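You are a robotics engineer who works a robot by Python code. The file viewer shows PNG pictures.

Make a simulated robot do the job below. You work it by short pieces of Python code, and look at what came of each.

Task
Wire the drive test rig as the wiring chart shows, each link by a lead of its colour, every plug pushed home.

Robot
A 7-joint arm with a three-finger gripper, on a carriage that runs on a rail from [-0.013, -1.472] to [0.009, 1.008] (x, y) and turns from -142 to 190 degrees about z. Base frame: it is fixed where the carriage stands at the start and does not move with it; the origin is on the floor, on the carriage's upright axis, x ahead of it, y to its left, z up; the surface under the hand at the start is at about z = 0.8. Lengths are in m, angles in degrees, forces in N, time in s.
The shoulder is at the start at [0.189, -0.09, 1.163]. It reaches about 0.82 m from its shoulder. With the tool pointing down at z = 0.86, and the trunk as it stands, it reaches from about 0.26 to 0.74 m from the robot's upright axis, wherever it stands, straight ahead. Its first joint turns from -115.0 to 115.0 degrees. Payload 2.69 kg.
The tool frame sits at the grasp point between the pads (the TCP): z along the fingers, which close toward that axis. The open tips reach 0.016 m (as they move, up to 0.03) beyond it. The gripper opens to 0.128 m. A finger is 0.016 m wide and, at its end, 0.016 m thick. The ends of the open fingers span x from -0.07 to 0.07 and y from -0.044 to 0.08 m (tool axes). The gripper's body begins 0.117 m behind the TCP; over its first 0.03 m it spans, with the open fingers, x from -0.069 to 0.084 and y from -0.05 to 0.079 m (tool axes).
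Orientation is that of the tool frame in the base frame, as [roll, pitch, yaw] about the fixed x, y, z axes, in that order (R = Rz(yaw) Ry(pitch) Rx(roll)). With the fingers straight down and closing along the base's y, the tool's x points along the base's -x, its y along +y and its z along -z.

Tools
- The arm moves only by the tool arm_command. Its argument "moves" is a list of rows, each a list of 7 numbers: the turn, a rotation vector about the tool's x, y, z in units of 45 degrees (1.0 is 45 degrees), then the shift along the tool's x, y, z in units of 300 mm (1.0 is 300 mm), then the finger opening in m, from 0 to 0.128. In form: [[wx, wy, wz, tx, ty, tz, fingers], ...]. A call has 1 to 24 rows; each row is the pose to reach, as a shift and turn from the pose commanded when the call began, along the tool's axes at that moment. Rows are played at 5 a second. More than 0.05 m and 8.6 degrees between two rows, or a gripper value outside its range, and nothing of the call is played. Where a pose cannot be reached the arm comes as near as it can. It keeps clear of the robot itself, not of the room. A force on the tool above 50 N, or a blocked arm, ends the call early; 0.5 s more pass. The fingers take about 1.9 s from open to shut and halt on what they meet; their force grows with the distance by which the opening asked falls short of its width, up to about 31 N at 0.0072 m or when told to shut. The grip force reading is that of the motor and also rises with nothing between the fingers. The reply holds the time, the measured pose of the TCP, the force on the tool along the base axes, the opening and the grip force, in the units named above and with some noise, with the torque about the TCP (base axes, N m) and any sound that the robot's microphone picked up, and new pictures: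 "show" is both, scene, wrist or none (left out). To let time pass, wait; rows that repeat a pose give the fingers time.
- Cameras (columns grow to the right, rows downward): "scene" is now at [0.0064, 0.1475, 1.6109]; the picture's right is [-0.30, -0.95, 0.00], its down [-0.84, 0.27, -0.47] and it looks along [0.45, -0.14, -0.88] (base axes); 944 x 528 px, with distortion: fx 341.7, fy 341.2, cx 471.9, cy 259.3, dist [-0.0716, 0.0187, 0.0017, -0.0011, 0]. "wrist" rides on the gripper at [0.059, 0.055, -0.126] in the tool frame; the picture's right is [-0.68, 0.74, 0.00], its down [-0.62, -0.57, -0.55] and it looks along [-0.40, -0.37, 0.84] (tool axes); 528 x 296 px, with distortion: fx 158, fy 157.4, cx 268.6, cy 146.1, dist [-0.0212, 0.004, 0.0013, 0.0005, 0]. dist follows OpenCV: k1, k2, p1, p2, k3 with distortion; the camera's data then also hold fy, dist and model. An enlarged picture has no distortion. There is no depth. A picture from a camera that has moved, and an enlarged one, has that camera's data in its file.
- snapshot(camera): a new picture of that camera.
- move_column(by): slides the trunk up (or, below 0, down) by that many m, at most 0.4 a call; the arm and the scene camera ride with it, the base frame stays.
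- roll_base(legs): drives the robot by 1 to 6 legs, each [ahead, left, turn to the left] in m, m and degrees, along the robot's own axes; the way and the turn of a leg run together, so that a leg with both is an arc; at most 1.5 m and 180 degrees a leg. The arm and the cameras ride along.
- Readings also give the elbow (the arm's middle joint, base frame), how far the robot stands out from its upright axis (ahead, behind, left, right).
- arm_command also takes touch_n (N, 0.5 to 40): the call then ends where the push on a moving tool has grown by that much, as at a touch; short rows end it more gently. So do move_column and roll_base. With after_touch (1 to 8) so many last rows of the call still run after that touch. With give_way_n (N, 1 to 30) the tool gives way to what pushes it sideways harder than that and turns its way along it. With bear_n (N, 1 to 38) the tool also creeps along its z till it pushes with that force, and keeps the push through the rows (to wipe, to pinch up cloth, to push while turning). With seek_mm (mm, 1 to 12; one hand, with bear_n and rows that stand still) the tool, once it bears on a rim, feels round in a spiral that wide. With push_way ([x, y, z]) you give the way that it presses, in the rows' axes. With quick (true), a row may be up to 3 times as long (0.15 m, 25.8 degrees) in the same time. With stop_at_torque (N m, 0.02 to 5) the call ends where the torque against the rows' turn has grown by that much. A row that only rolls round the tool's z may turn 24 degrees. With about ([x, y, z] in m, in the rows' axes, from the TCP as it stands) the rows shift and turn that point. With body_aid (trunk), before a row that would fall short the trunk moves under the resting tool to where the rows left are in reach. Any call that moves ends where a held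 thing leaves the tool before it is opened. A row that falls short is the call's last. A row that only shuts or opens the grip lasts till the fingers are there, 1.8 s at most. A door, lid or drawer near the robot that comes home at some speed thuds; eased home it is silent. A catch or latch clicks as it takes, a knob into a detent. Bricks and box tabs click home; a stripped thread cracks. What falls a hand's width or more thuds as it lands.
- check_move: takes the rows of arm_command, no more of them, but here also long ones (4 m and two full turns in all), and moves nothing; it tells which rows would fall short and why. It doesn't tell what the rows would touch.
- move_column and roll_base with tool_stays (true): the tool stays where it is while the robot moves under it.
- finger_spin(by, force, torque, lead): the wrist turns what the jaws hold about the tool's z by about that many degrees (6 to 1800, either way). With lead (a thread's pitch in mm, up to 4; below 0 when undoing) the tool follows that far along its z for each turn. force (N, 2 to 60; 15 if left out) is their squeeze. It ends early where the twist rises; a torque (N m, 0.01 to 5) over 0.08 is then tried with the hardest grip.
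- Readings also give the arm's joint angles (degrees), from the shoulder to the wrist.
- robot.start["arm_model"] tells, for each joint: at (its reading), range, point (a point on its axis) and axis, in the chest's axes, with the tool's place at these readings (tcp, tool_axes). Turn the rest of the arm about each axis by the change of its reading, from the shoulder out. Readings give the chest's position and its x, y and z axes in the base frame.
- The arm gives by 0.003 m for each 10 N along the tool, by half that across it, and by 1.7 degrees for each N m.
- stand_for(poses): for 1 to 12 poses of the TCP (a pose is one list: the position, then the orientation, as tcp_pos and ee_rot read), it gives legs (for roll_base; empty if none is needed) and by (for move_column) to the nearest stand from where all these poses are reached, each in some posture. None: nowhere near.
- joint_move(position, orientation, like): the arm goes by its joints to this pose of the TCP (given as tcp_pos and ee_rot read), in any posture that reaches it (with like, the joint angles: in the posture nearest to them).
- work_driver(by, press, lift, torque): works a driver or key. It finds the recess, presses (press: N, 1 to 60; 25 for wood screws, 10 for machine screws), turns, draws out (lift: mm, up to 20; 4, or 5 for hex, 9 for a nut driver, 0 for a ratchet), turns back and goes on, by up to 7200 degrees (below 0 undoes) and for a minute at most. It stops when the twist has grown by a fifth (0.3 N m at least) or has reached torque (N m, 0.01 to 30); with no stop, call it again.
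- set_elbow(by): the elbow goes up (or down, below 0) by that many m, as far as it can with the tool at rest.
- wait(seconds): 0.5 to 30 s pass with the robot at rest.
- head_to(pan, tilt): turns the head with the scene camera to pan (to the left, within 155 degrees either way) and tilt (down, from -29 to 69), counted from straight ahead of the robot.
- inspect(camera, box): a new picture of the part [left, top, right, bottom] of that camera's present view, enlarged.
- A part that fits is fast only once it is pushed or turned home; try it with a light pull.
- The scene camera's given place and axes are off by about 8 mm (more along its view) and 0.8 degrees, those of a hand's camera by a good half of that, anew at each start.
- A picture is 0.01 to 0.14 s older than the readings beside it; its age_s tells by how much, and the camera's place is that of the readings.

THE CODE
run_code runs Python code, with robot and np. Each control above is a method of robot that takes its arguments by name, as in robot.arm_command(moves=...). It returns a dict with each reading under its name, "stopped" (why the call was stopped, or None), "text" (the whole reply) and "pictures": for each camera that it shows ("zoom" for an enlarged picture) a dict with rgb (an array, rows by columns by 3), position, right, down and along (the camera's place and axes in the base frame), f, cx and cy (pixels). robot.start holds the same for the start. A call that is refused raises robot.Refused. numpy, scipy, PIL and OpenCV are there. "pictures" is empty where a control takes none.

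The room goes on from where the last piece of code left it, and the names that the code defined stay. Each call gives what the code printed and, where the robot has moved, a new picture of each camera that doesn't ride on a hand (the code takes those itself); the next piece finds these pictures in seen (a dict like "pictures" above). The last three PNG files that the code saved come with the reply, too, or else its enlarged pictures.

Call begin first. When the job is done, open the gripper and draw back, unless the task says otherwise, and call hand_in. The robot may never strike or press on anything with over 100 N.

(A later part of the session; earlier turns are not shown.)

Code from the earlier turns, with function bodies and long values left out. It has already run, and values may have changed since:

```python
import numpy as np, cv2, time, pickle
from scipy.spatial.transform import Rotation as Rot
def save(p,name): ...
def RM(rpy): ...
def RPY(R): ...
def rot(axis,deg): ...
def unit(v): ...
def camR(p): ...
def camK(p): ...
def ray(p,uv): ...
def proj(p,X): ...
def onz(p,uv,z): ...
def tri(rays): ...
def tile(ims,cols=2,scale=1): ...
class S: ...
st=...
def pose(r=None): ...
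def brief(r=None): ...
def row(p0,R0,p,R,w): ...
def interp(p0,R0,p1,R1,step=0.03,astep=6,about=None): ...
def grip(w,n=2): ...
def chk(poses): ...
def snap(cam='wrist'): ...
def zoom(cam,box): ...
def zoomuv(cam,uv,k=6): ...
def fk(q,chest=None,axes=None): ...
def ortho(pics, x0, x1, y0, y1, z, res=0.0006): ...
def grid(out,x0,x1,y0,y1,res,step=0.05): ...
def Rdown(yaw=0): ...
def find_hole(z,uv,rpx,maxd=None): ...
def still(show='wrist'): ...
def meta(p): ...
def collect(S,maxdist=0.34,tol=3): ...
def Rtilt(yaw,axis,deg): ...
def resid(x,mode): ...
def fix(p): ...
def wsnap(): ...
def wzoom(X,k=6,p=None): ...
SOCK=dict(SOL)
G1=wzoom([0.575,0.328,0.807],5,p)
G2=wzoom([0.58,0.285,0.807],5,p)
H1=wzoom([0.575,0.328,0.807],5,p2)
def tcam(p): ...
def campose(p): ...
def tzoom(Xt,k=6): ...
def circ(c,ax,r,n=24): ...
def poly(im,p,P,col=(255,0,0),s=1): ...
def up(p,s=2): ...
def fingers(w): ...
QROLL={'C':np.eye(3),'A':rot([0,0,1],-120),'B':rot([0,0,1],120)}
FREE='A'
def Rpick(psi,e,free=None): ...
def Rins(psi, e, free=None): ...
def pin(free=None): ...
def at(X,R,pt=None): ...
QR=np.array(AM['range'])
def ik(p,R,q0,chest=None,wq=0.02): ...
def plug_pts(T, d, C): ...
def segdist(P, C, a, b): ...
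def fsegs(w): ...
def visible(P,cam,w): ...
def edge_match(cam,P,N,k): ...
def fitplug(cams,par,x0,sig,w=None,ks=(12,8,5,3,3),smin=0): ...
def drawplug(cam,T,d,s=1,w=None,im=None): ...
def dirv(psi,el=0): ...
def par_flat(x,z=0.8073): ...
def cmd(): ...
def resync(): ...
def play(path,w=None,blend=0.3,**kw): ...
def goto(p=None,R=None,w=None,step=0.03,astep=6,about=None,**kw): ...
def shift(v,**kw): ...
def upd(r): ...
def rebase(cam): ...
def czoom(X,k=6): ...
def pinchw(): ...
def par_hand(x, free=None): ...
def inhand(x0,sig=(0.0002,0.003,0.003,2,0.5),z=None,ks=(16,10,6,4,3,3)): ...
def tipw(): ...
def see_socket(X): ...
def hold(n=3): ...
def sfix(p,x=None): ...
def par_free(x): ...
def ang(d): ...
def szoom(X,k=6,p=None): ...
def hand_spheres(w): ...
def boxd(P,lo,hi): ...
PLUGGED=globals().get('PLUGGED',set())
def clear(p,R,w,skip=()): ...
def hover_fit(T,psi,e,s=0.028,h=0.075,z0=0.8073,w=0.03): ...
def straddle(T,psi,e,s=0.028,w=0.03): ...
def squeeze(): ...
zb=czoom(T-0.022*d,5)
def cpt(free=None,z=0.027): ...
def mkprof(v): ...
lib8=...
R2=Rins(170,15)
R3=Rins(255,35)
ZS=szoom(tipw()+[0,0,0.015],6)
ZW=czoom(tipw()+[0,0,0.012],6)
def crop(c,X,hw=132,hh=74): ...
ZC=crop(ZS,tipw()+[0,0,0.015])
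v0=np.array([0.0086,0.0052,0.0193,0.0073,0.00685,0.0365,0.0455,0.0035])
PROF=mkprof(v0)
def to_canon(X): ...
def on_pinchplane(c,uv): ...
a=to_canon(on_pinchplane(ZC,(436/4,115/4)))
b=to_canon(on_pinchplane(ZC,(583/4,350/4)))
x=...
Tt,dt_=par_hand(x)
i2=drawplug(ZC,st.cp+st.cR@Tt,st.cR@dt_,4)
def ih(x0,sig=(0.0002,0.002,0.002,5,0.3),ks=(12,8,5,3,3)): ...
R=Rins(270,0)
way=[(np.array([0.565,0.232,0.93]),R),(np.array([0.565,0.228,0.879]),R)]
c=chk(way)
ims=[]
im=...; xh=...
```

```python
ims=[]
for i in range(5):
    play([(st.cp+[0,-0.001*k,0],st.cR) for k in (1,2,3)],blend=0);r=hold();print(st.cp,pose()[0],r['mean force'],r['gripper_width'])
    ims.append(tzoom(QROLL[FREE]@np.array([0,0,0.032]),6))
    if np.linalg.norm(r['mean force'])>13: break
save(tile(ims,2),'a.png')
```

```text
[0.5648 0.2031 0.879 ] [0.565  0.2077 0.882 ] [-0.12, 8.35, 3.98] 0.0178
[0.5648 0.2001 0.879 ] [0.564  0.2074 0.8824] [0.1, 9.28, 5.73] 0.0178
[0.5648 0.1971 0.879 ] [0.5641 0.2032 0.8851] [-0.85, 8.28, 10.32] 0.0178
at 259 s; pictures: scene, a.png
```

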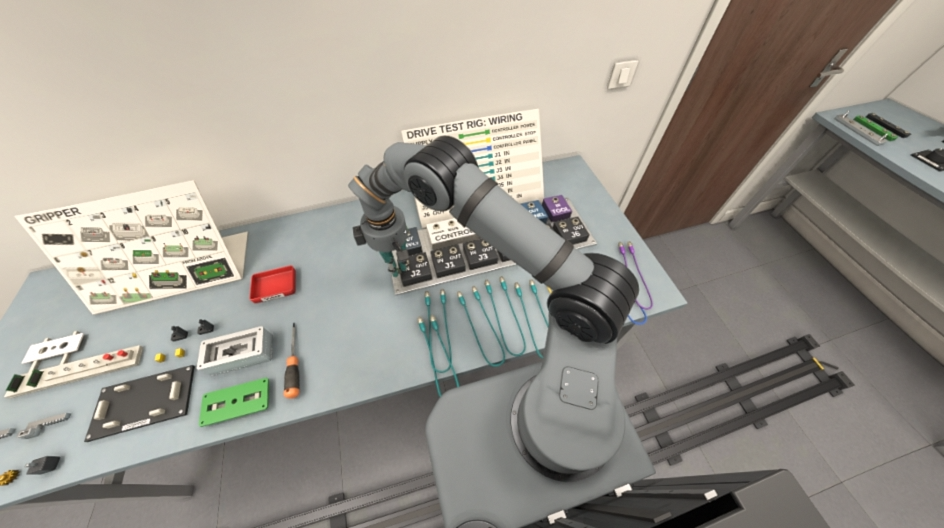

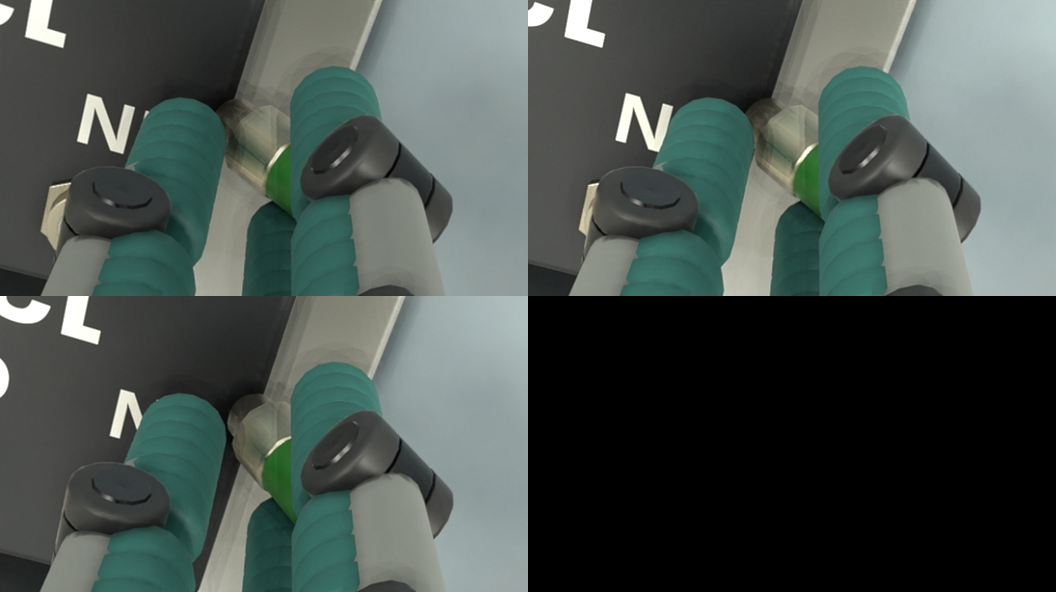

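```python
ims=[]
for i in range(2):
    play([(st.cp+np.array([0,-0.001,0.0005])*k,st.cR) for k in (1,2)],blend=0);r=hold();print(st.cp,pose()[0],r['mean force'],r['gripper_width'])
    ims.append(tzoom(QROLL[FREE]@np.array([0,0,0.032]),6))
    if np.linalg.norm(r['mean force'])>16: break
pm=pose()[0];goto(pm+[0,0.001,0.002],step=0.002,blend=0);shift([0,-0.005,0.02],step=0.005);hold();brief()
xh,im=ih([0,-0.002,0.027,30,0]);save(tile(ims,2),'a.png');save(im,'b.png')
```

```text
[0.5648 0.1951 0.88  ] [0.5634 0.2012 0.8861] [-0.31, 8.55, 9.85] 0.0178
[0.5648 0.1931 0.881 ] [0.5652 0.1974 0.8862] [-0.49, 6.78, 9.96] 0.0178
t 264.9 p [0.5662, 0.1921, 0.9082] rpy [-179.9, -0.1, -120.0] F [0.05, 0.03, -0.06] T [-0.01, 0.0, -0.02] w 0.0178 30.2 q [32.5, -69.5, 60.2, 70.9, -15.4, 57.2, -38.5]
inhand [ 0.      0.001   0.0248 24.4085 -0.3822] 40 0.88 tip [-0.0002  0.0025  0.0441] contact s 0.0269 z 0.0197 margin 0.0044
at 265 s; pictures: scene, a.png, b.png
```

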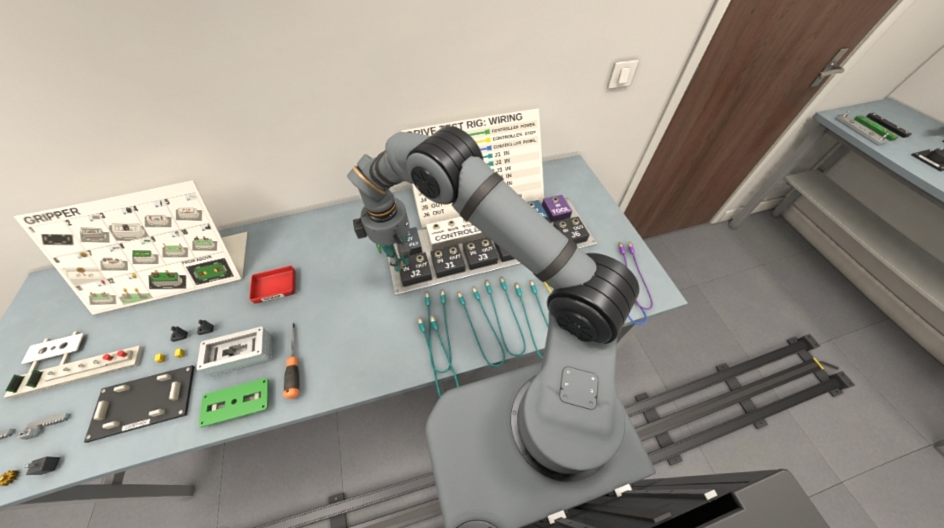

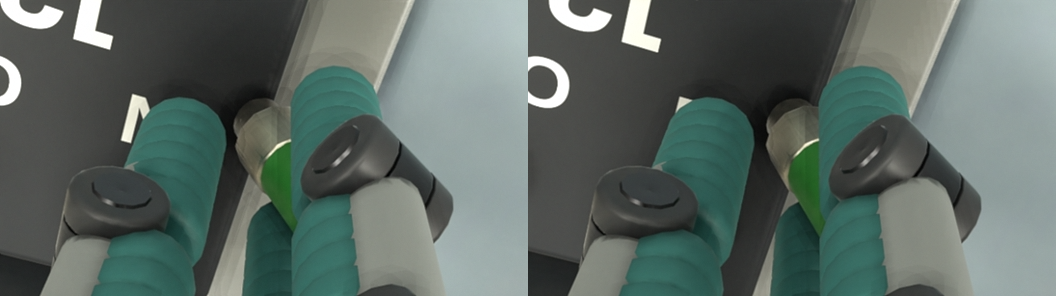

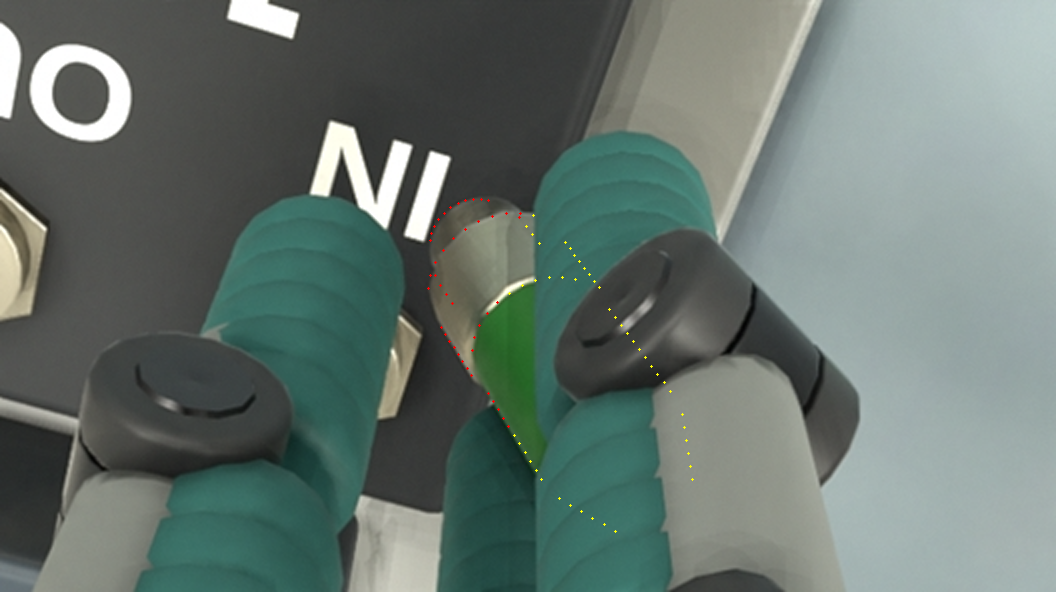

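```python
def sethand(xh):
    st.xh=np.array(xh);st.tip,st.dir=par_hand(xh);st.e=xh[3]
def safe(P,R,w,skip=(),lim=5,ignore=('table',)):
    cl=clear(P,R,w,skip);bad={k:v for k,v in cl.items() if v[0]<lim and k not in ignore};return bad
def approach(name,psi):
    tgt=SOCK[name];R=Rins(psi,st.e)
    goto(at(tgt+[0,0,0.016],R,st.tip),R,about=st.tip,step=0.012,astep=5);hold(2)
    X,z=see_socket(tgt);print('socket seen',X,'nominal',tgt)
    im=up(z,1);poly(im,z,circ(tgt if X is None else X,[0,0,1],0.0058));drawplug(z,tipw(),st.cR@st.dir,1,st.r['gripper_width'],im)
    return X,im
def touchin(X):
    goto(at(np.array(X)+[0,0,0.004],st.cR,st.tip),step=0.005,blend=0);z0=tipw()[2]
    r=shift([0,0,-0.014],step=0.001,touch_n=3,blend=0);print('touch tip',tipw(),r['force'])
    return czoom(tipw(),6)
sethand(xh)
R=Rins(230,st.e);tgt=SOCK['POWER']
print(clear(at(tgt+[0,0,-0.008],R,st.tip),R,0.018))
way=[(at([0.63,0.11,0.895],R,st.tip),R),(at(tgt+[0,0,0.035],R,st.tip),R),(at(tgt+[0,0,-0.015],R,st.tip),R)]
c=chk(way);print(c['text']);assert 'every row' in c['text']
for P,R in way[:2]: goto(P,R,about=st.tip,step=0.015,astep=5)
X,im=approach('POWER',230);brief()
ims=[im]
if X is not None: ims.append(touchin(X))
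save(tile(ims,2),'a.png')
```

```text
{'back': (7, 0)}
every row is in reach
socket seen [0.6986 0.0652 0.848 ] nominal [0.6981 0.0639 0.8478]
t 270.4 p [0.6884, 0.0512, 0.9061] rpy [167.3, 20.9, -162.2] F [-0.33, -0.28, -0.5] T [0.03, 0.0, -0.03] w 0.0178 30.3 q [55.2, -66.7, 64.4, 66.2, 17.9, 38.5, -40.0]
STOPPED: stopped in row 9: the force on the tool changed by as much as was aske
touch tip [0.6973 0.0645 0.8456] [0.0, -0.2, 0.3]
at 274 s; pictures: scene, a.png
```

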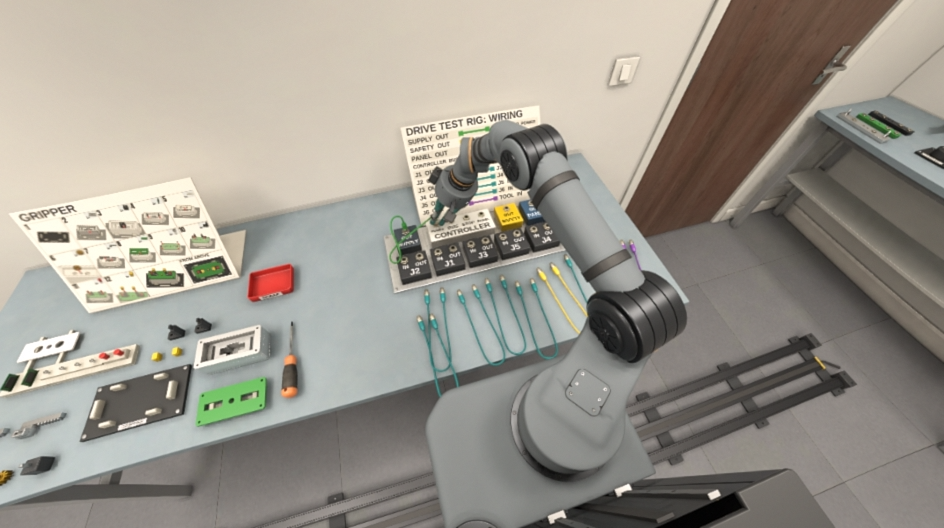

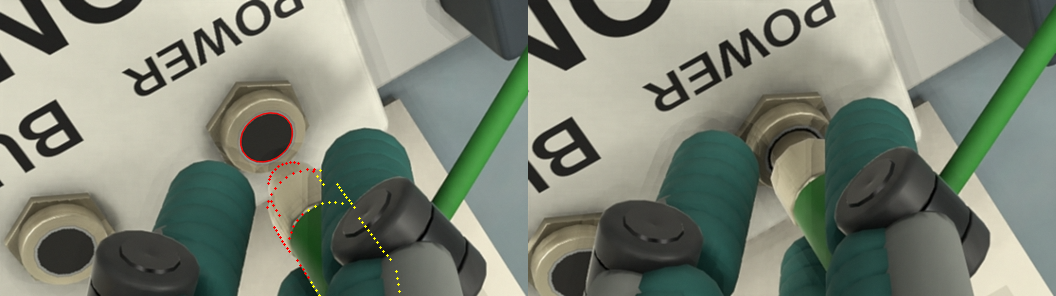

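```python
def heard(r): return [l for l in r['text'].split('\n') if l.startswith('heard')]
def push(fmax=21):
    snapd=False;extra=0;log=[];lat=np.zeros(3)
    for i in range(22):
        r=play([(st.cp+[0,0,-0.0012]+lat,st.cR)]*3,blend=0)
        F=np.array(r.get('mean force',r['force']));pm,Rm=pose();log.append('%.1f/%.1f'%((pm+Rm@st.tip)[2]*1000-848,F[2]))
        lat=np.r_[np.clip(0.00025*F[:2],-0.0006,0.0006),0]*(np.hypot(*F[:2])>1.5)
        if any('snap' in h for h in heard(r)): snapd=True
        if snapd: extra+=1
        if (extra>=3 and F[2]>11) or F[2]>fmax or np.hypot(*F[:2])>10 or r['stopped']: break
    print('push',snapd,' '.join(log),F);return snapd
def unload(pull=True):
    log=[]
    for i in range(20):
        F=np.array(st.r.get('mean force',st.r['force']))
        r=play([(st.cp+[0,0,0.002 if F[2]>5 else 0.001],st.cR)]*3,blend=0)
        F=np.array(r.get('mean force',r['force']));pm,Rm=pose();log.append('%.1f/%.1f'%((pm+Rm@st.tip)[2]*1000-848,F[2]))
        if F[2]<(-2 if pull else 1): break
    print('unload',' '.join(log))
    if pull: play([(st.cp+[0,0,-0.0012],st.cR)]*2,blend=0)
    return F[2]<-2
def release(name,back=0.05,w=0.032):
    grip(w);z1=czoom(SOCK[name]+[0,0,0.006],6)
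    shift(-st.cR[:,2]*back,step=0.01);return z1
ok=push()
if ok and unload():
    PLUGGED.add('POWER');z1=release('POWER');shift([-0.02,-0.05,0.04]);upd(robot.wait(seconds=2))
    save(tile([z1,czoom(SOCK['POWER']+[0,0,0.01],5)],2),'a.png');save(szoom([0.65,0.13,0.86],4),'b.png')
else: save(czoom(tipw(),6),'a.png')
```

```text
SOUND heard: snap
push True -2.4/1.5 -2.9/4.4 -3.2/6.4 -3.3/6.6 -3.1/8.1 -3.1/8.7 -3.9/11.1 -4.1/11.5 -8.1/8.7 -8.1/8.6 -8.1/10.2 -8.2/13.4 [-0.6   0.39 13.45]
unload -8.2/10.0 -8.2/6.5 -8.2/1.8 -8.3/0.1 -8.2/-1.3 -8.1/-3.0
at 293 s; pictures: scene, a.png, b.png
```

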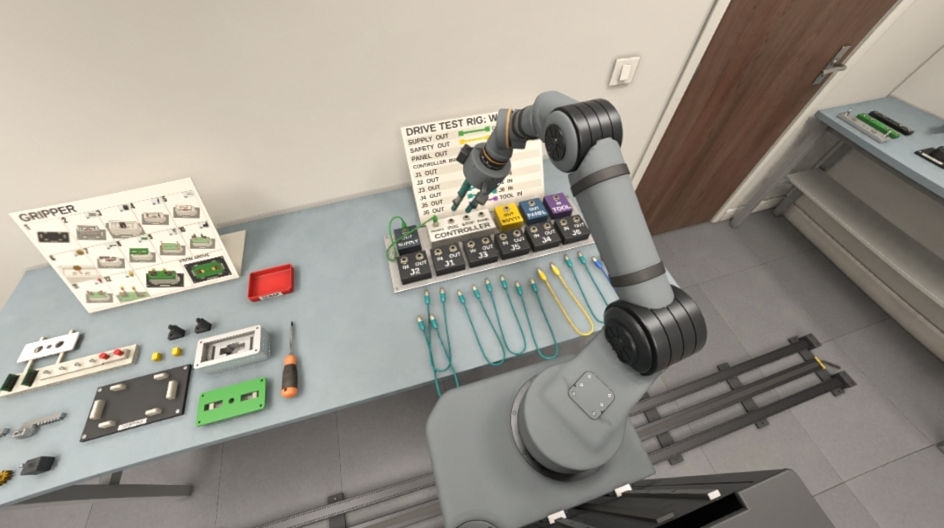

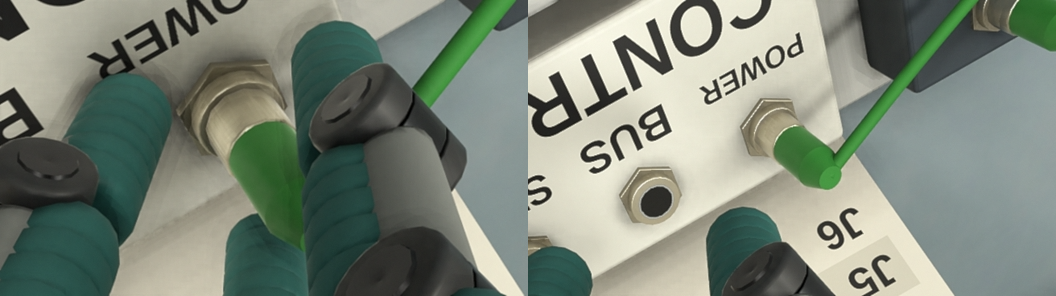

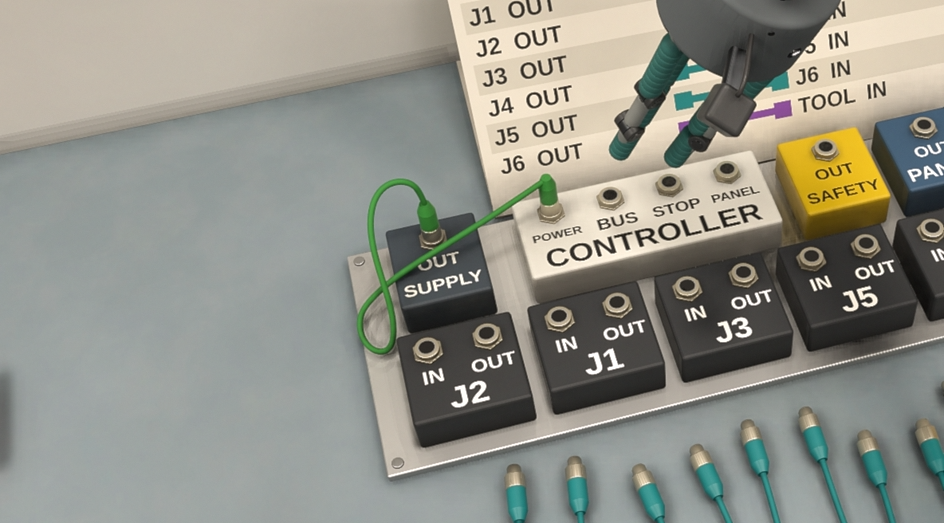

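```python
R=Rins(250,10);goto([0.50,-0.15,1.0],R);brief()
r=upd(robot.roll_base(legs=[[0,0.15,0]]));resync();brief();print(r['robot x, y, heading'])
R=Rdown(45);c=chk([([0.44,0.02,0.90],R)]);print(c['text'])
SURV=[]
for y in (0.08,-0.10,-0.28):
    P=np.array([0.47,y,0.90]);c=chk([(P,R)])
    if 'every row' not in c['text']: print(c['text']);break
    goto(P,R,w=0.02,astep=8);hold(2);brief()
    for yy in (y-0.05,y+0.05): SURV.append(czoom([0.44,yy-0.03,0.807],2.6))
    SURV.insert(0,rebase(snap()))
o=ortho(SURV,0.22,0.56,-0.55,0.22,0.8073,0.0006)
save(grid(o,0.22,0.56,-0.55,0.22,0.0006),'a.png')
```

```text
t 294.7 p [0.5005, -0.1511, 1.0005] rpy [175.0, 8.8, -140.5] F [0.5, -0.2, -0.1] T [-0.01, 0.03, -0.02] w 0.0325 0.0 q [78.7, -72.6, 35.9, 95.6, -0.9, 54.5, -69.8]
t 296.4 p [0.5017, 0.0021, 1.0002] rpy [175.0, 8.7, -140.4] F [0.2, 0.8, 0.5] T [0.01, 0.01, 0.0] w 0.0325 0.1 q [78.6, -72.6, 36.0, 95.5, -1.0, 54.6, -69.7]
[-0.002, 0.1511, -0.2]
every row is in reach
t 298.6 p [0.4695, 0.0793, 0.9001] rpy [180.0, 0.2, -135.3] F [-0.02, 0.3, -0.01] T [0.01, -0.01, 0.0] w 0.0198 0.0 q [74.3, -86.2, 46.0, 105.4, -8.0, 32.9, -41.8]
t 300.8 p [0.4711, -0.1, 0.9012] rpy [180.0, 0.0, -135.2] F [0.13, 0.26, 0.19] T [-0.04, 0.02, 0.02] w 0.0198 0.1 q [79.2, -64.9, 47.0, 99.3, -10.1, 39.1, -69.3]
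t 302.8 p [0.471, -0.279, 0.8991] rpy [-180.0, 0.0, -135.3] F [-0.27, 0.14, 0.24] T [0.03, 0.01, 0.02] w 0.0198 0.1 q [73.9, -36.6, 58.2, 72.8, -15.3, 57.3, -97.5]
at 303 s; pictures: scene, a.png
```

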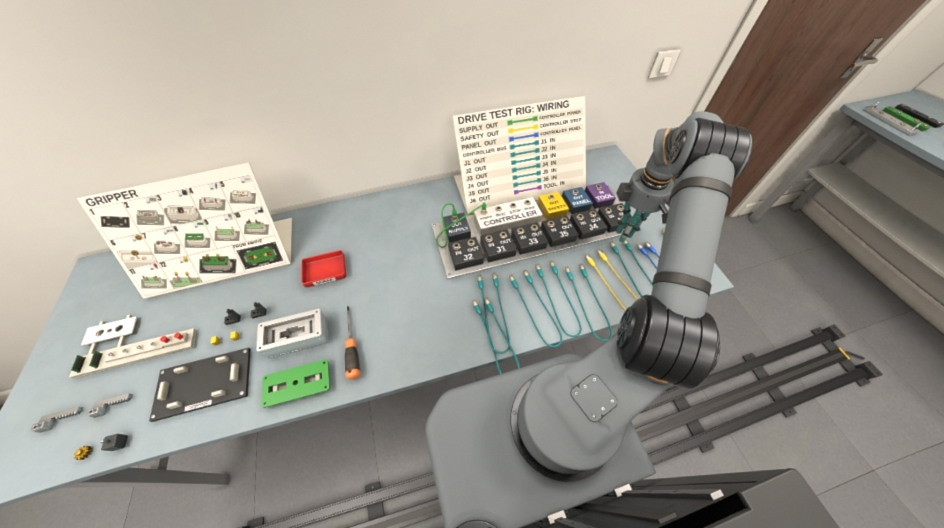

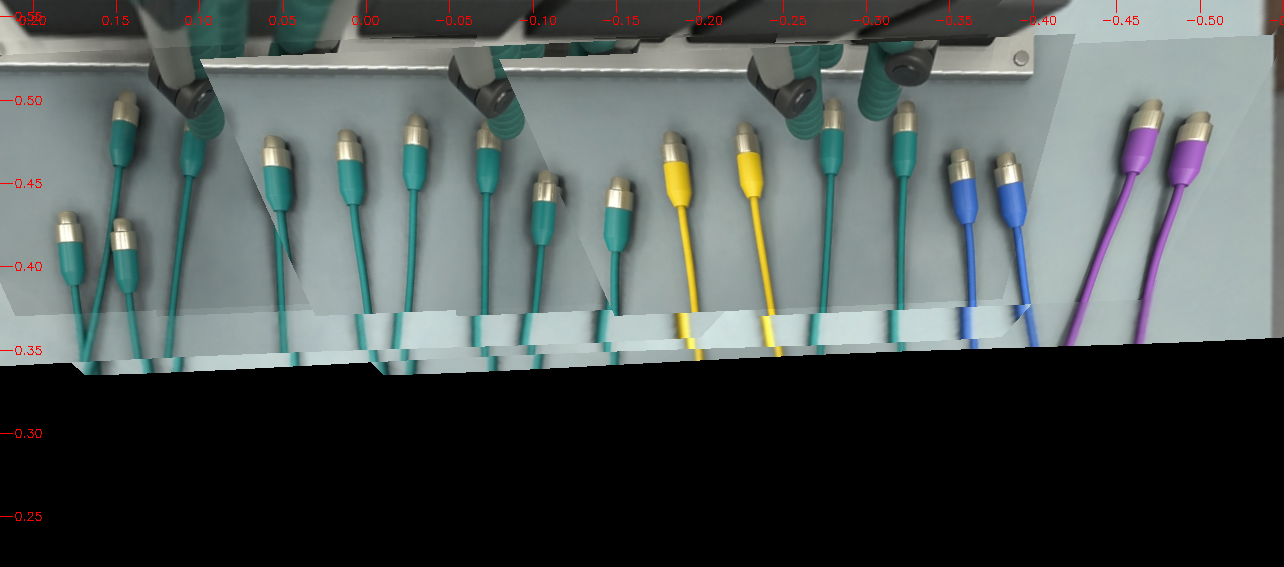

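```python
lib12=r'''
def jac(q,chest=None):
    p,R,pts,axs=fk(q,chest);J=np.zeros((6,7))
    for i in range(7): J[:3,i]=np.cross(axs[i],p-pts[i]);J[3:,i]=axs[i]
    return p,R,J
def dik(q,p,R,chest=None,it=30):
    q=np.array(q,float);Wt=np.diag([1,1,1,.3,.3,.3])
    for _ in range(it):
        pp,RR,J=jac(q,chest);e=np.r_[p-pp,Rot.from_matrix(R@RR.T).as_rotvec()]
        if np.linalg.norm(Wt@e)<2e-4: break
        A=Wt@J;dq=np.degrees(A.T@np.linalg.solve(A@A.T+1e-4*np.eye(6),Wt@e));dq*=min(1,15/np.abs(dq).max())
        q=np.clip(q+dq,QR[:,0],QR[:,1])
    return q,np.linalg.norm(Wt@e)
def simpath(q,way,chest=None):
    p,R=fk(q,chest)[:2];Q=[q];err=0
    for P,RR in way:
        for a,b in interp(p,R,P,RR,0.03,8):
            q,e=dik(q,a,b,chest);Q.append(q);err=max(err,e)
        p,R=P,RR
    Q=np.array(Q);m=np.minimum(Q-QR[:,0],QR[:,1]-Q).min(0)
    return Q,err,m
def sols(P,R,chest=None,seeds=None):
    out=[];c=np.array(st.r['chest position'] if chest is None else chest)
    W=P-0.28*R[:,2]-c;az=-np.degrees(np.arctan2(W[1],W[0]-0.06))
    for q1,q2 in seeds or ((0.3*az,0.9*az),(az,0),(-0.2*az,1.3*az)):
        for q5,q6 in ((-120,60),(120,60),(0,60),(-120,-60),(120,-60),(0,-60)):
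            best=None
            for q7 in (-120,0,120):
                q,e=dik([q1,q2,70,100,q5,q6,q7],P,R,chest,40)
                if e<5e-4: best=q;break
            if best is not None and not any(np.abs(best-o).max()<12 for o in out): out.append(best)
    return out
'''
open('lib12.py','w').write(lib12); exec(lib12)
T=np.array([0.481,-0.184,0.8073]);psi=6;d=dirv(psi);e=30
def plan(T,psi,e,name,psis,chest=None,s=0.032):
    d=dirv(psi);R=Rpick(psi,e);P=at(T-s*d+[0,0,0.0045],R);tip=par_hand([0,-0.0045,s,e,0])[0];res=[]
    for q in sols(P+[0,0,0.07],R,chest):
        for ps in psis:
            R2=Rins(ps,e);way=[(P,R),(P+[0,0,0.07],R),(at(SOCK[name]+[0,0,0.04],R2,tip),R2),(at(SOCK[name]-[0,0,0.01],R2,tip),R2)]
            Q,err,m=simpath(q,way,chest)
            if err<1e-3: res.append((round(min(m.min(),np.abs(Q[:,5]).min())),ps,np.round(q),np.round(Q[-1])))
    return sorted(res,key=lambda r:-r[0])
t0=time.time()
for r_ in plan(T,psi,e,'SAFETY',(110,140,170,200,230,260))[:10]: print(r_)
print(time.time()-t0)
```

```text
(37, 170, array([-4., 97., 69., 95., 51., 75., 26.]), array([-27.,  74.,  72.,  56.,  25.,  37., -43.]))
(29, 110, array([-4., 97., 69., 95., 51., 75., 26.]), array([-18.,  44.,  69.,  62., -50.,  38.,  95.]))
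(28, 170, array([ 13.,  80.,  66., 109.,  58.,  72.,  16.]), array([-15.,  61.,  65.,  72.,  37.,  28., -51.]))
(24, 200, array([  -1.,   95.,   68.,   98.,  -86.,  -75., -114.]), array([  34.,    5.,   64.,   76., -120.,  -40.,  121.]))
(23, 200, array([  16.,   78.,   66.,  111.,  -82.,  -71., -126.]), array([  36.,    3.,   64.,   76., -120.,  -40.,  122.]))
(22, 200, array([-21., 113.,  74.,  79., -89., -79., -98.]), array([  30.,   10.,   64.,   75., -121.,  -41.,  121.]))
(21, 110, array([ 13.,  80.,  66., 109.,  58.,  72.,  16.]), array([-10.,  33.,  66.,  70., -54.,  35., 104.]))
(18, 200, array([  28.,   62.,   65.,  120.,  -75.,  -70., -136.]), array([  36.,    2.,   64.,   76., -120.,  -39.,  122.]))
(18, 170, array([ 40.,  48.,  65., 126.,  73.,  70.,  -1.]), array([  6.,  34.,  58.,  89.,  64.,  18., -69.]))
(16, 140, array([-4., 97., 69., 95., 51., 75., 26.]), array([-25.,  62.,  65.,  71., -10.,  16.,  35.]))
20.53832173347473
at 303 s; pictures: none, as the robot has not moved
```

```python
def jmove(P,R,like,zmin=0.93):
    q1,e=dik(like,P,R,None,60);q0=np.array(st.r['joint angles']);assert e<1e-3
    low=9;xmax=0
    for t in np.linspace(0,1,30):
        p,RR,pts,_=fk(q0+(q1-q0)*t);S=hand_spheres(st.w);C=S[:,:3]@RR.T+p;on=C[:,0]>0.2
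        if on.any(): low=min(low,(C[:,2]-S[:,3])[on].min())
        xmax=max(xmax,(C[:,0]+S[:,3]).max())
    print('joint path: lowest',round(low,3),'xmax',round(xmax,3),np.round(q1))
    assert low>zmin and xmax<0.78
    r=upd(robot.joint_move(position=[float(v) for v in P],orientation=[float(v) for v in RPY(R)],like=[float(v) for v in q1]));resync();brief();return r
goto([0.45,-0.2,1.0],w=0.026)
R=Rpick(psi,e);jmove(at(T-0.032*d+[0,0,0.18],R),R,[-4,97,55,100,51,75,26],0.9)
x,nn,q,i1=hover_fit(T,psi,e,s=0.032,h=0.075,w=0.026);brief()
tip=par_hand([0,-0.0045,0.032,e,0])[0];P=at(T-0.032*d+[0,0,0.0045],R)
for ps in (110,170,230):
    R2=Rins(ps,e);print(ps,chk([(P,R),(P+[0,0,0.07],R),(at(SOCK['SAFETY']+[0,0,0.04],R2,tip),R2),(at(SOCK['SAFETY']-[0,0,0.01],R2,tip),R2)])['text'][:150])
save(tile([i1,snap()],2),'a.png')
```

```text
joint path: lowest 0.94 xmax 0.551 [ -3.  96.  50. 104.  45.  79.  35.]
t 309.0 p [0.4345, -0.1889, 1.0067] rpy [-139.1, -48.6, -43.2] F [0.5, 0.1, 0.4] T [-0.01, -0.07, 0.02] w 0.026 0.0 q [8.2, 85.6, 42.8, 113.9, 46.2, 78.6, 32.9]
fit [ 0.4811 -0.183   7.4949] 88 0.9545454545454546
t 310.7 p [0.4353, -0.1898, 0.9013] rpy [-139.2, -48.6, -43.2] F [0.17, 0.08, 0.01] T [0.02, -0.02, 0.0] w 0.026 0.1 q [8.3, 85.4, 61.6, 108.2, 54.1, 73.4, 20.9]
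110 every row is in reach
170 every row is in reach
230 would fall short: row 3, 4 (row 3: joint 7 at its end (1 is at the shoulder); short by 0.101 m and 60.0 degrees; no clear posture reaches the last pos
at 311 s; pictures: scene, a.png
```

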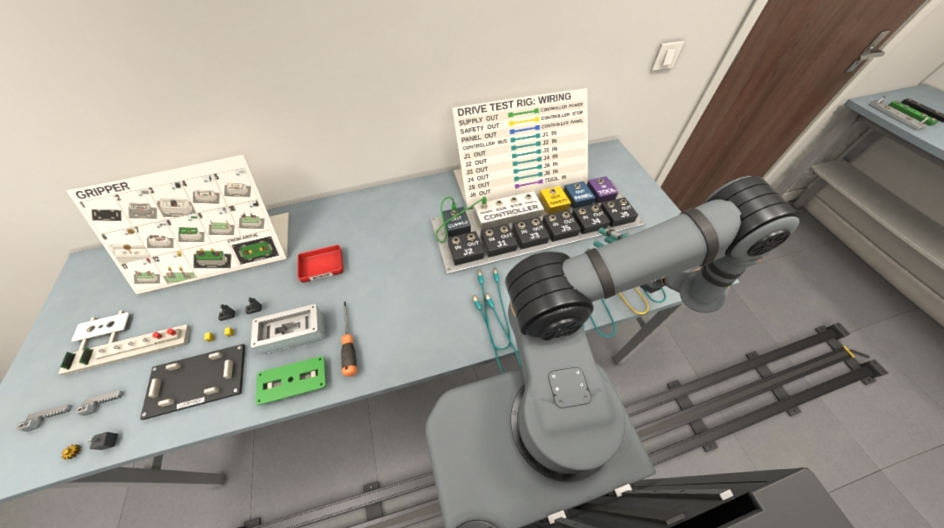

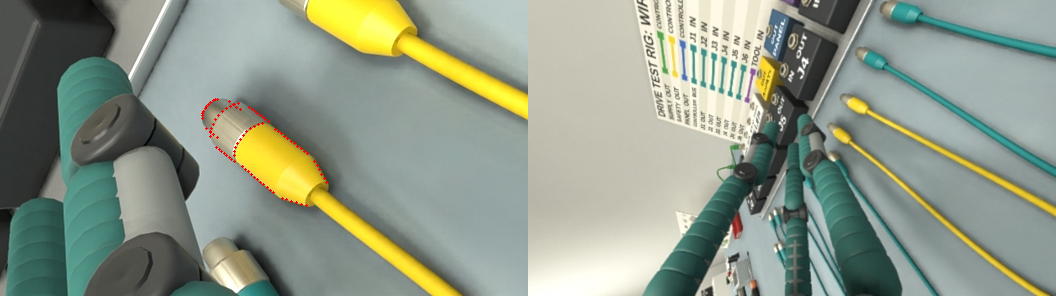

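```python
T,d=par_flat(x);psi=x[2]
straddle(T,psi,e,s=0.032,w=0.026);z0=czoom(T-0.015*d,6);ims=[drawplug(z0,T,d,w=0.026)]
if abs(pinchw()[2]-0.8125)<0.003:
    squeeze();shift([0,0,0.03],step=0.006);hold()
    xh,im=ih([0,-0.0045,0.032,e,0]);sethand(xh);ims.append(cv2.resize(im,(528,296),interpolation=cv2.INTER_AREA))
    R=Rpick(psi,75);goto(at(T-0.032*d+[0,0,0.05],R),R,about=pin(),astep=5);hold();brief()
    ims.append(snap());save(szoom(T+[-0.03,0,0.02],5),'b.png')
save(tile(ims,2),'a.png')
```

```text
STOPPED: stopped in row 17: the force on the tool changed by as much as was ask
pinch rel [0.0003 0.0005 0.0045] [-1.0, 0.2, 0.2]
STOPPED: stopped in row 5: the force on the tool changed by as much as was aske
pinch at [ 0.4479 -0.1871  0.8115]
w 0.0179 30.6
inhand [-0.     -0.0045  0.0343 30.6288 -0.0261] 42 0.95 tip [-0.      0.005   0.0538] contact s 0.0267 z 0.0308 margin 0.0111
t 325.8 p [0.4531, -0.1872, 0.8798] rpy [-172.5, -12.9, -23.3] F [-0.04, 0.26, -0.03] T [0.02, -0.03, -0.01] w 0.0179 29.9 q [15.5, 45.4, 42.6, 112.5, 29.7, 27.3, 100.8]
at 326 s; pictures: scene, b.png, a.png
```

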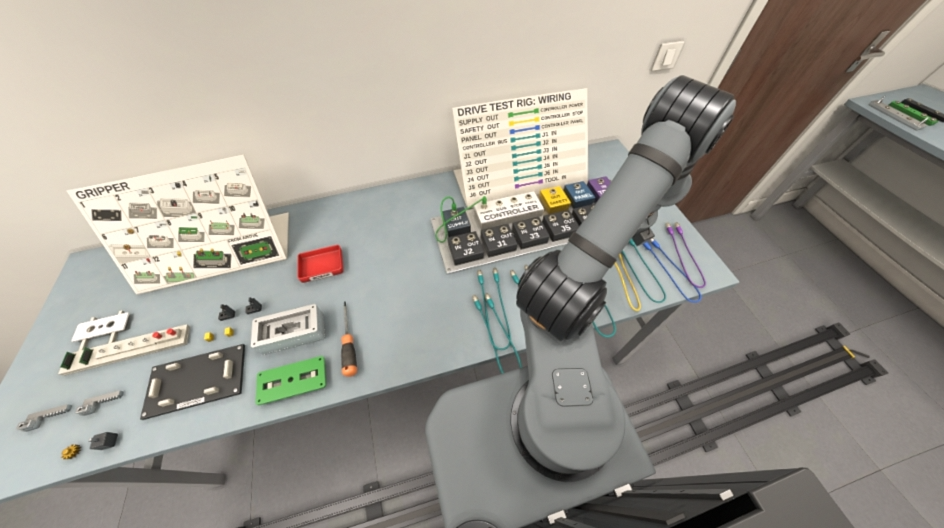

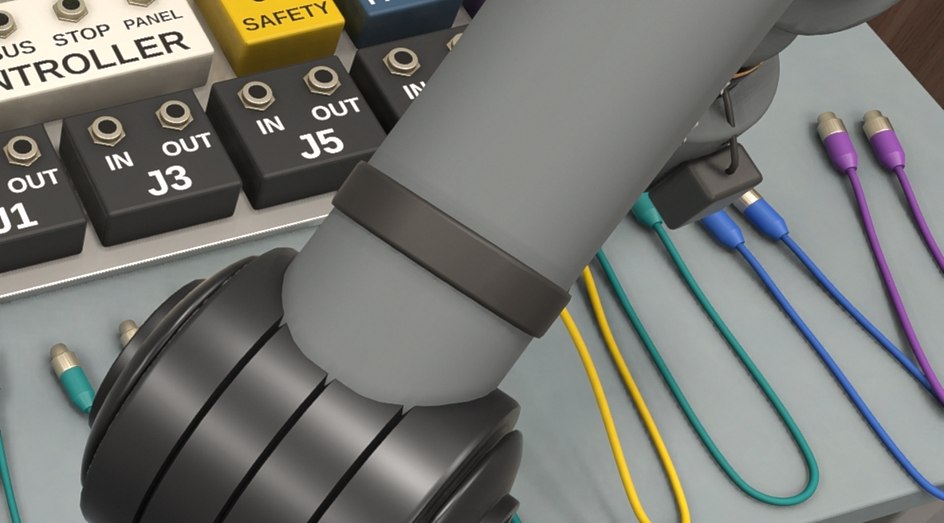

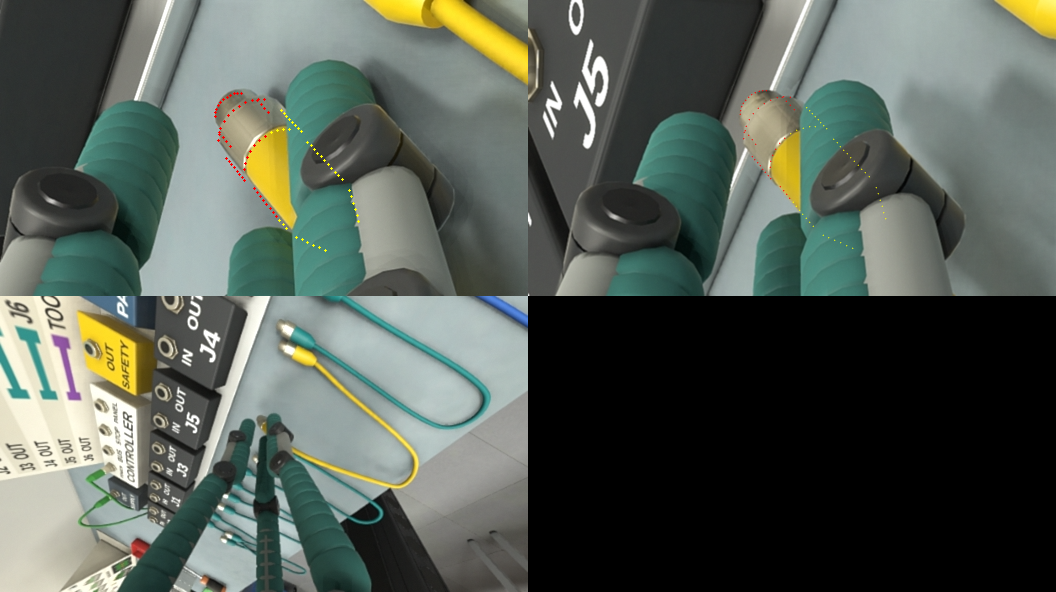

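```python
back=tipw()-0.0455*(st.cR@st.dir)
z=czoom(back+[-0.05,0,-0.01],2.5);im=up(z,2)
poly(im,z,np.array([back,back-0.03*(st.cR@st.dir)]),(255,0,0),2)
poly(im,z,np.array([back,[0.27,-0.205,0.803]]),(0,0,255),2)
save(im,'a.png')
```

```text
at 326 s; pictures: a.png
```

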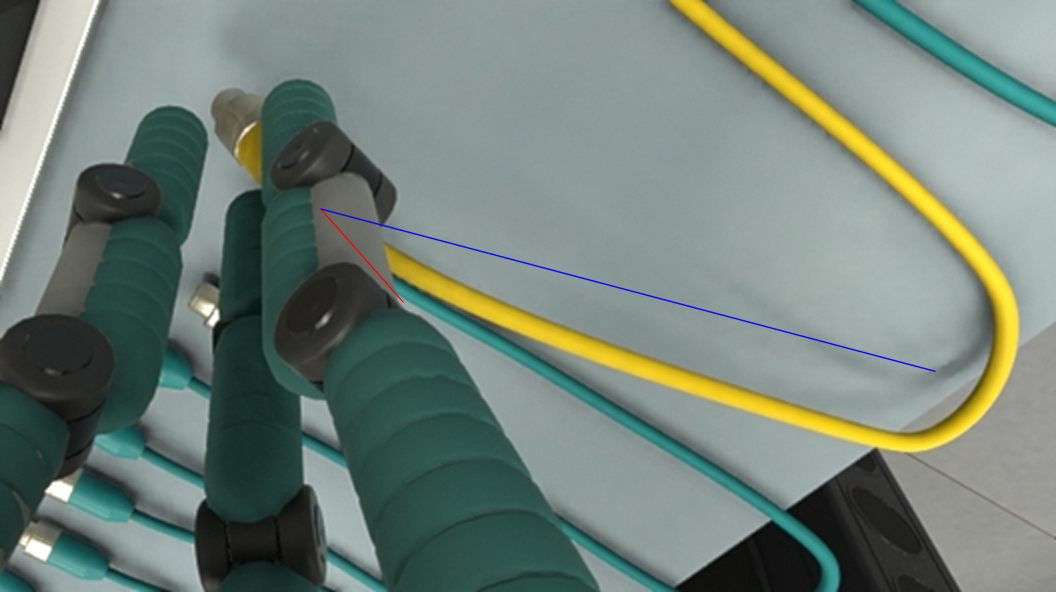

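```python
def putback(T,psi,e,s=0.032):
    d=dirv(psi);R=Rpick(psi,e)
    goto(at(T-s*d+[0,0,0.035],R),R,about=pin(),astep=5);goto(at(T-s*d+[0,0,0.011],R),R,step=0.006)
    shift([0,0,-0.011],step=0.001,touch_n=2,blend=0);shift([0,0,0.0025],blend=0);grip(0.026);shift([0,0,0.03],step=0.006)
putback(T,psi,e);YL=T.copy()
R=Rpick(0,30);goto(at([0.45,-0.225,0.885],R),R,about=pin());upd(robot.wait(seconds=2))
z=czoom([0.45,-0.25,0.807],2.5)
o=ortho([rebase(snap()),z],0.33,0.54,-0.36,-0.15,0.8073,0.0004)
save(tile([z,grid(o,0.33,0.54,-0.36,-0.15,0.0004)],2),'a.png')
```

```text
STOPPED: stopped in row 10: the force on the tool changed by as much as was ask
at 338 s; pictures: scene, a.png
```

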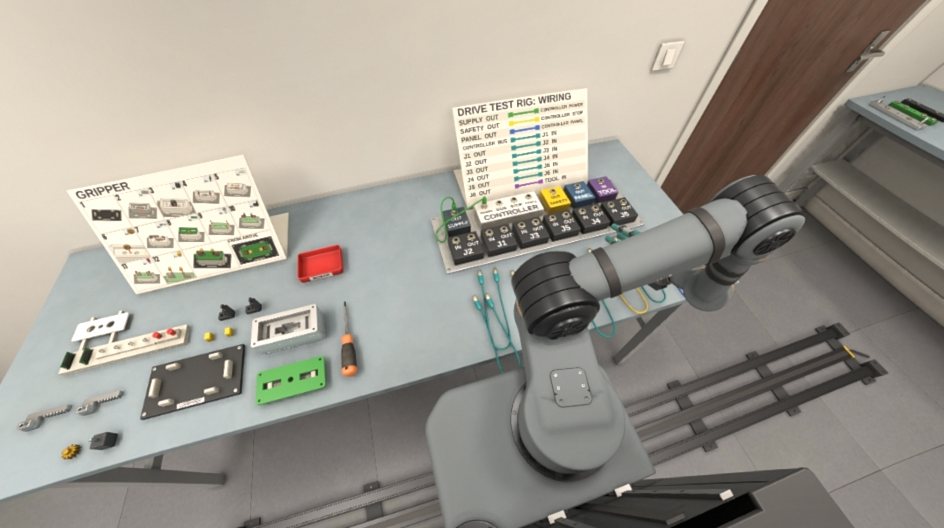

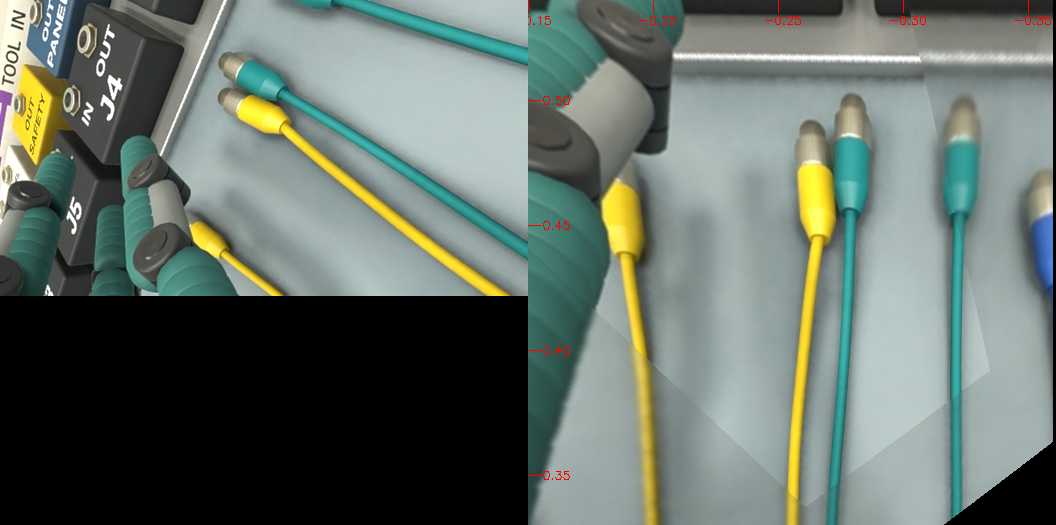

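```python
R=Rpick(-4,30)
goto(at([0.375,-0.2455,0.84],R),R,w=0.03,about=pin(),step=0.015);hold(2)
z0=czoom([0.385,-0.255,0.805],4)
goto(at([0.375,-0.2455,0.826],R),R,step=0.005,blend=0)
shift([0,0,-0.018],step=0.001,touch_n=2.5,blend=0);print(pinchw());z1=czoom([0.385,-0.255,0.805],4)
ims=[z0,z1]
if pinchw()[2]<0.8155:
    shift([0,0,0.0008],blend=0)
    shift([0.035,0.012,0],step=0.004,touch_n=4,blend=0);hold(2);ims.append(czoom([0.44,-0.25,0.805],4))
    shift([0.02,0.004,0],step=0.004,touch_n=4,blend=0);hold(2);ims.append(czoom([0.46,-0.25,0.805],4));print(pinchw())
save(tile(ims,2),'a.png')
```

```text
STOPPED: stopped in row 16: the force on the tool changed by as much as was ask
[ 0.3751 -0.2465  0.8153]
[ 0.4301 -0.2305  0.8161]
at 350 s; pictures: scene, a.png
```

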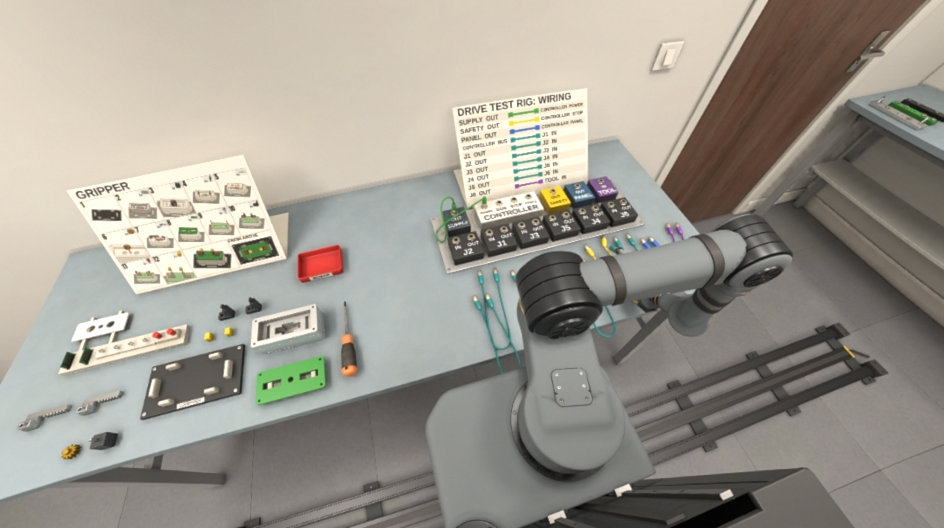

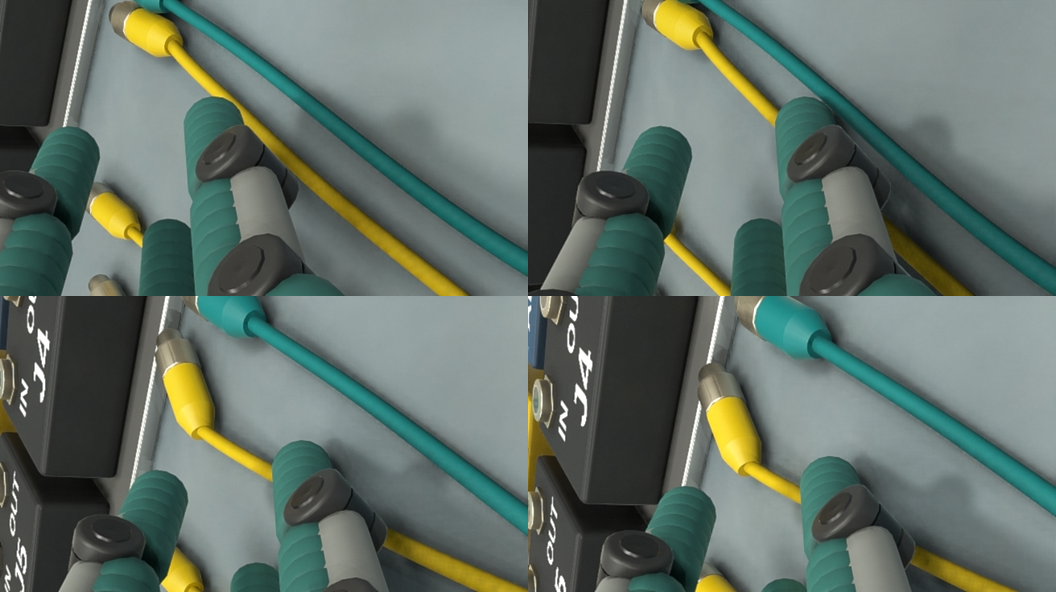

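```python
shift([-0.01,0,0.03],step=0.006);R=Rpick(-15,30);goto(at([0.46,-0.225,0.885],R),R,about=pin());upd(robot.wait(seconds=2))
def topview(C,h=0.06,k=3,zz=0.8073):
    z=czoom([C[0],C[1],zz],k);b=(C[0]-h,C[0]+h,C[1]-h,C[1]+h);res=2*h/296
    return z,grid(ortho([rebase(snap()),z],*b,zz,res),*b,res,0.02)
z,o=topview([0.47,-0.24]);save(np.hstack([z['rgb'],o[:296]]),'a.png')
```

```text
at 355 s; pictures: scene, a.png
```

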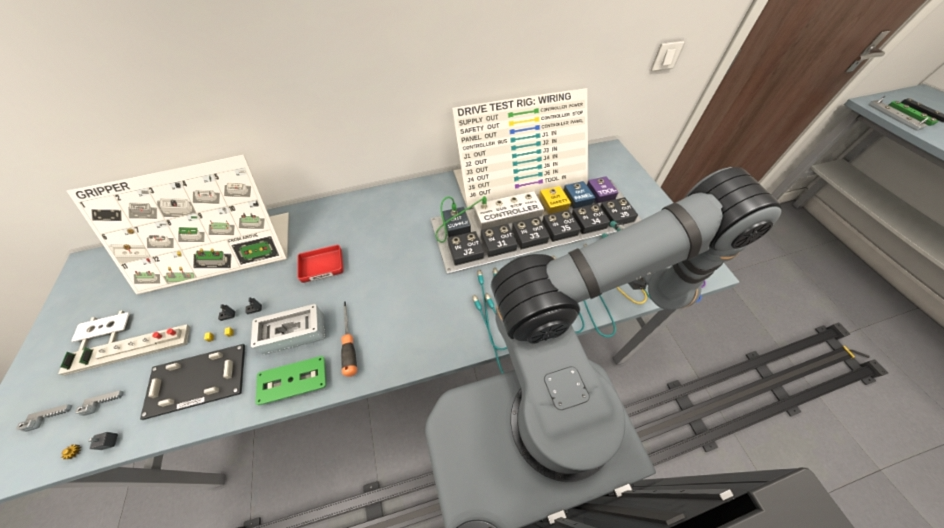

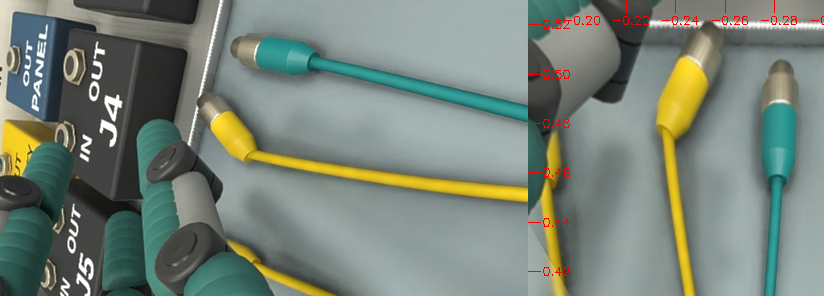

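```python
def small(im): return cv2.resize(im,(528,296),interpolation=cv2.INTER_AREA)
def pickup(T,psi,e=30,s=0.032,w=0.026,z0=0.8073,h=0.075):
    T=np.array([T[0],T[1],z0])
    x,nn,q,i1=hover_fit(T,psi,e,s=s,h=h,w=w,z0=z0);ims=[i1]
    if not(q>0.7 and nn>35 and np.linalg.norm(x[:2]-T[:2])<0.01): print('poor fit');return None,ims
    T,d=par_flat(x,z0);psi=x[2];R=Rpick(psi,e);bad=safe(at(T-s*d+[0,0,0.0045],R),R,w,ignore=('table','plate') if z0<0.82 else ('table','front','back'),lim=3)
    if bad: print('no room',bad);return None,ims
    straddle(T,psi,e,s=s,w=w);z=czoom(T-0.015*d,6);ims.append(drawplug(z,T,d,w=w))
    st.last=(T,psi,e,s)
    if abs(pinchw()[2]-z0-0.005)>0.003: print('wrong height');return None,ims
    r=squeeze()
    if not 0.016<r['gripper_width']<0.0205: print('wrong width');return None,ims
    shift([0,0,0.025],step=0.005);hold()
    xh,im=ih([0,-0.0045,s+0.001,e,0]);sethand(xh);ims.append(small(im));return xh,ims
xh,ims=pickup([0.520,-0.255],-25);brief();save(tile(ims,2),'a.png')
```

```text
fit [  0.5153  -0.2546 -26.0545] 89 0.9213483146067416
STOPPED: stopped in row 18: the force on the tool changed by as much as was ask
pinch rel [ 0.0016 -0.0002  0.0044] [-0.6, 1.2, 1.1]
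STOPPED: stopped in row 9: the force on the tool changed by as much as was aske
pinch at [ 0.4875 -0.241   0.8111]
w 0.018 30.7
inhand [-0.     -0.0045  0.032  32.0975  0.0018] 42 0.88 tip [-0.      0.0046  0.0515] contact s 0.0248 z 0.0305 margin 0.0081
t 368.6 p [0.4732, -0.2342, 0.8544] rpy [-139.1, -48.6, -75.1] F [-0.37, 0.16, -0.08] T [-0.02, -0.02, -0.02] w 0.018 30.8 q [-6.8, 89.4, 69.0, 114.7, 104.6, 73.2, 6.0]
at 369 s; pictures: scene, a.png
```

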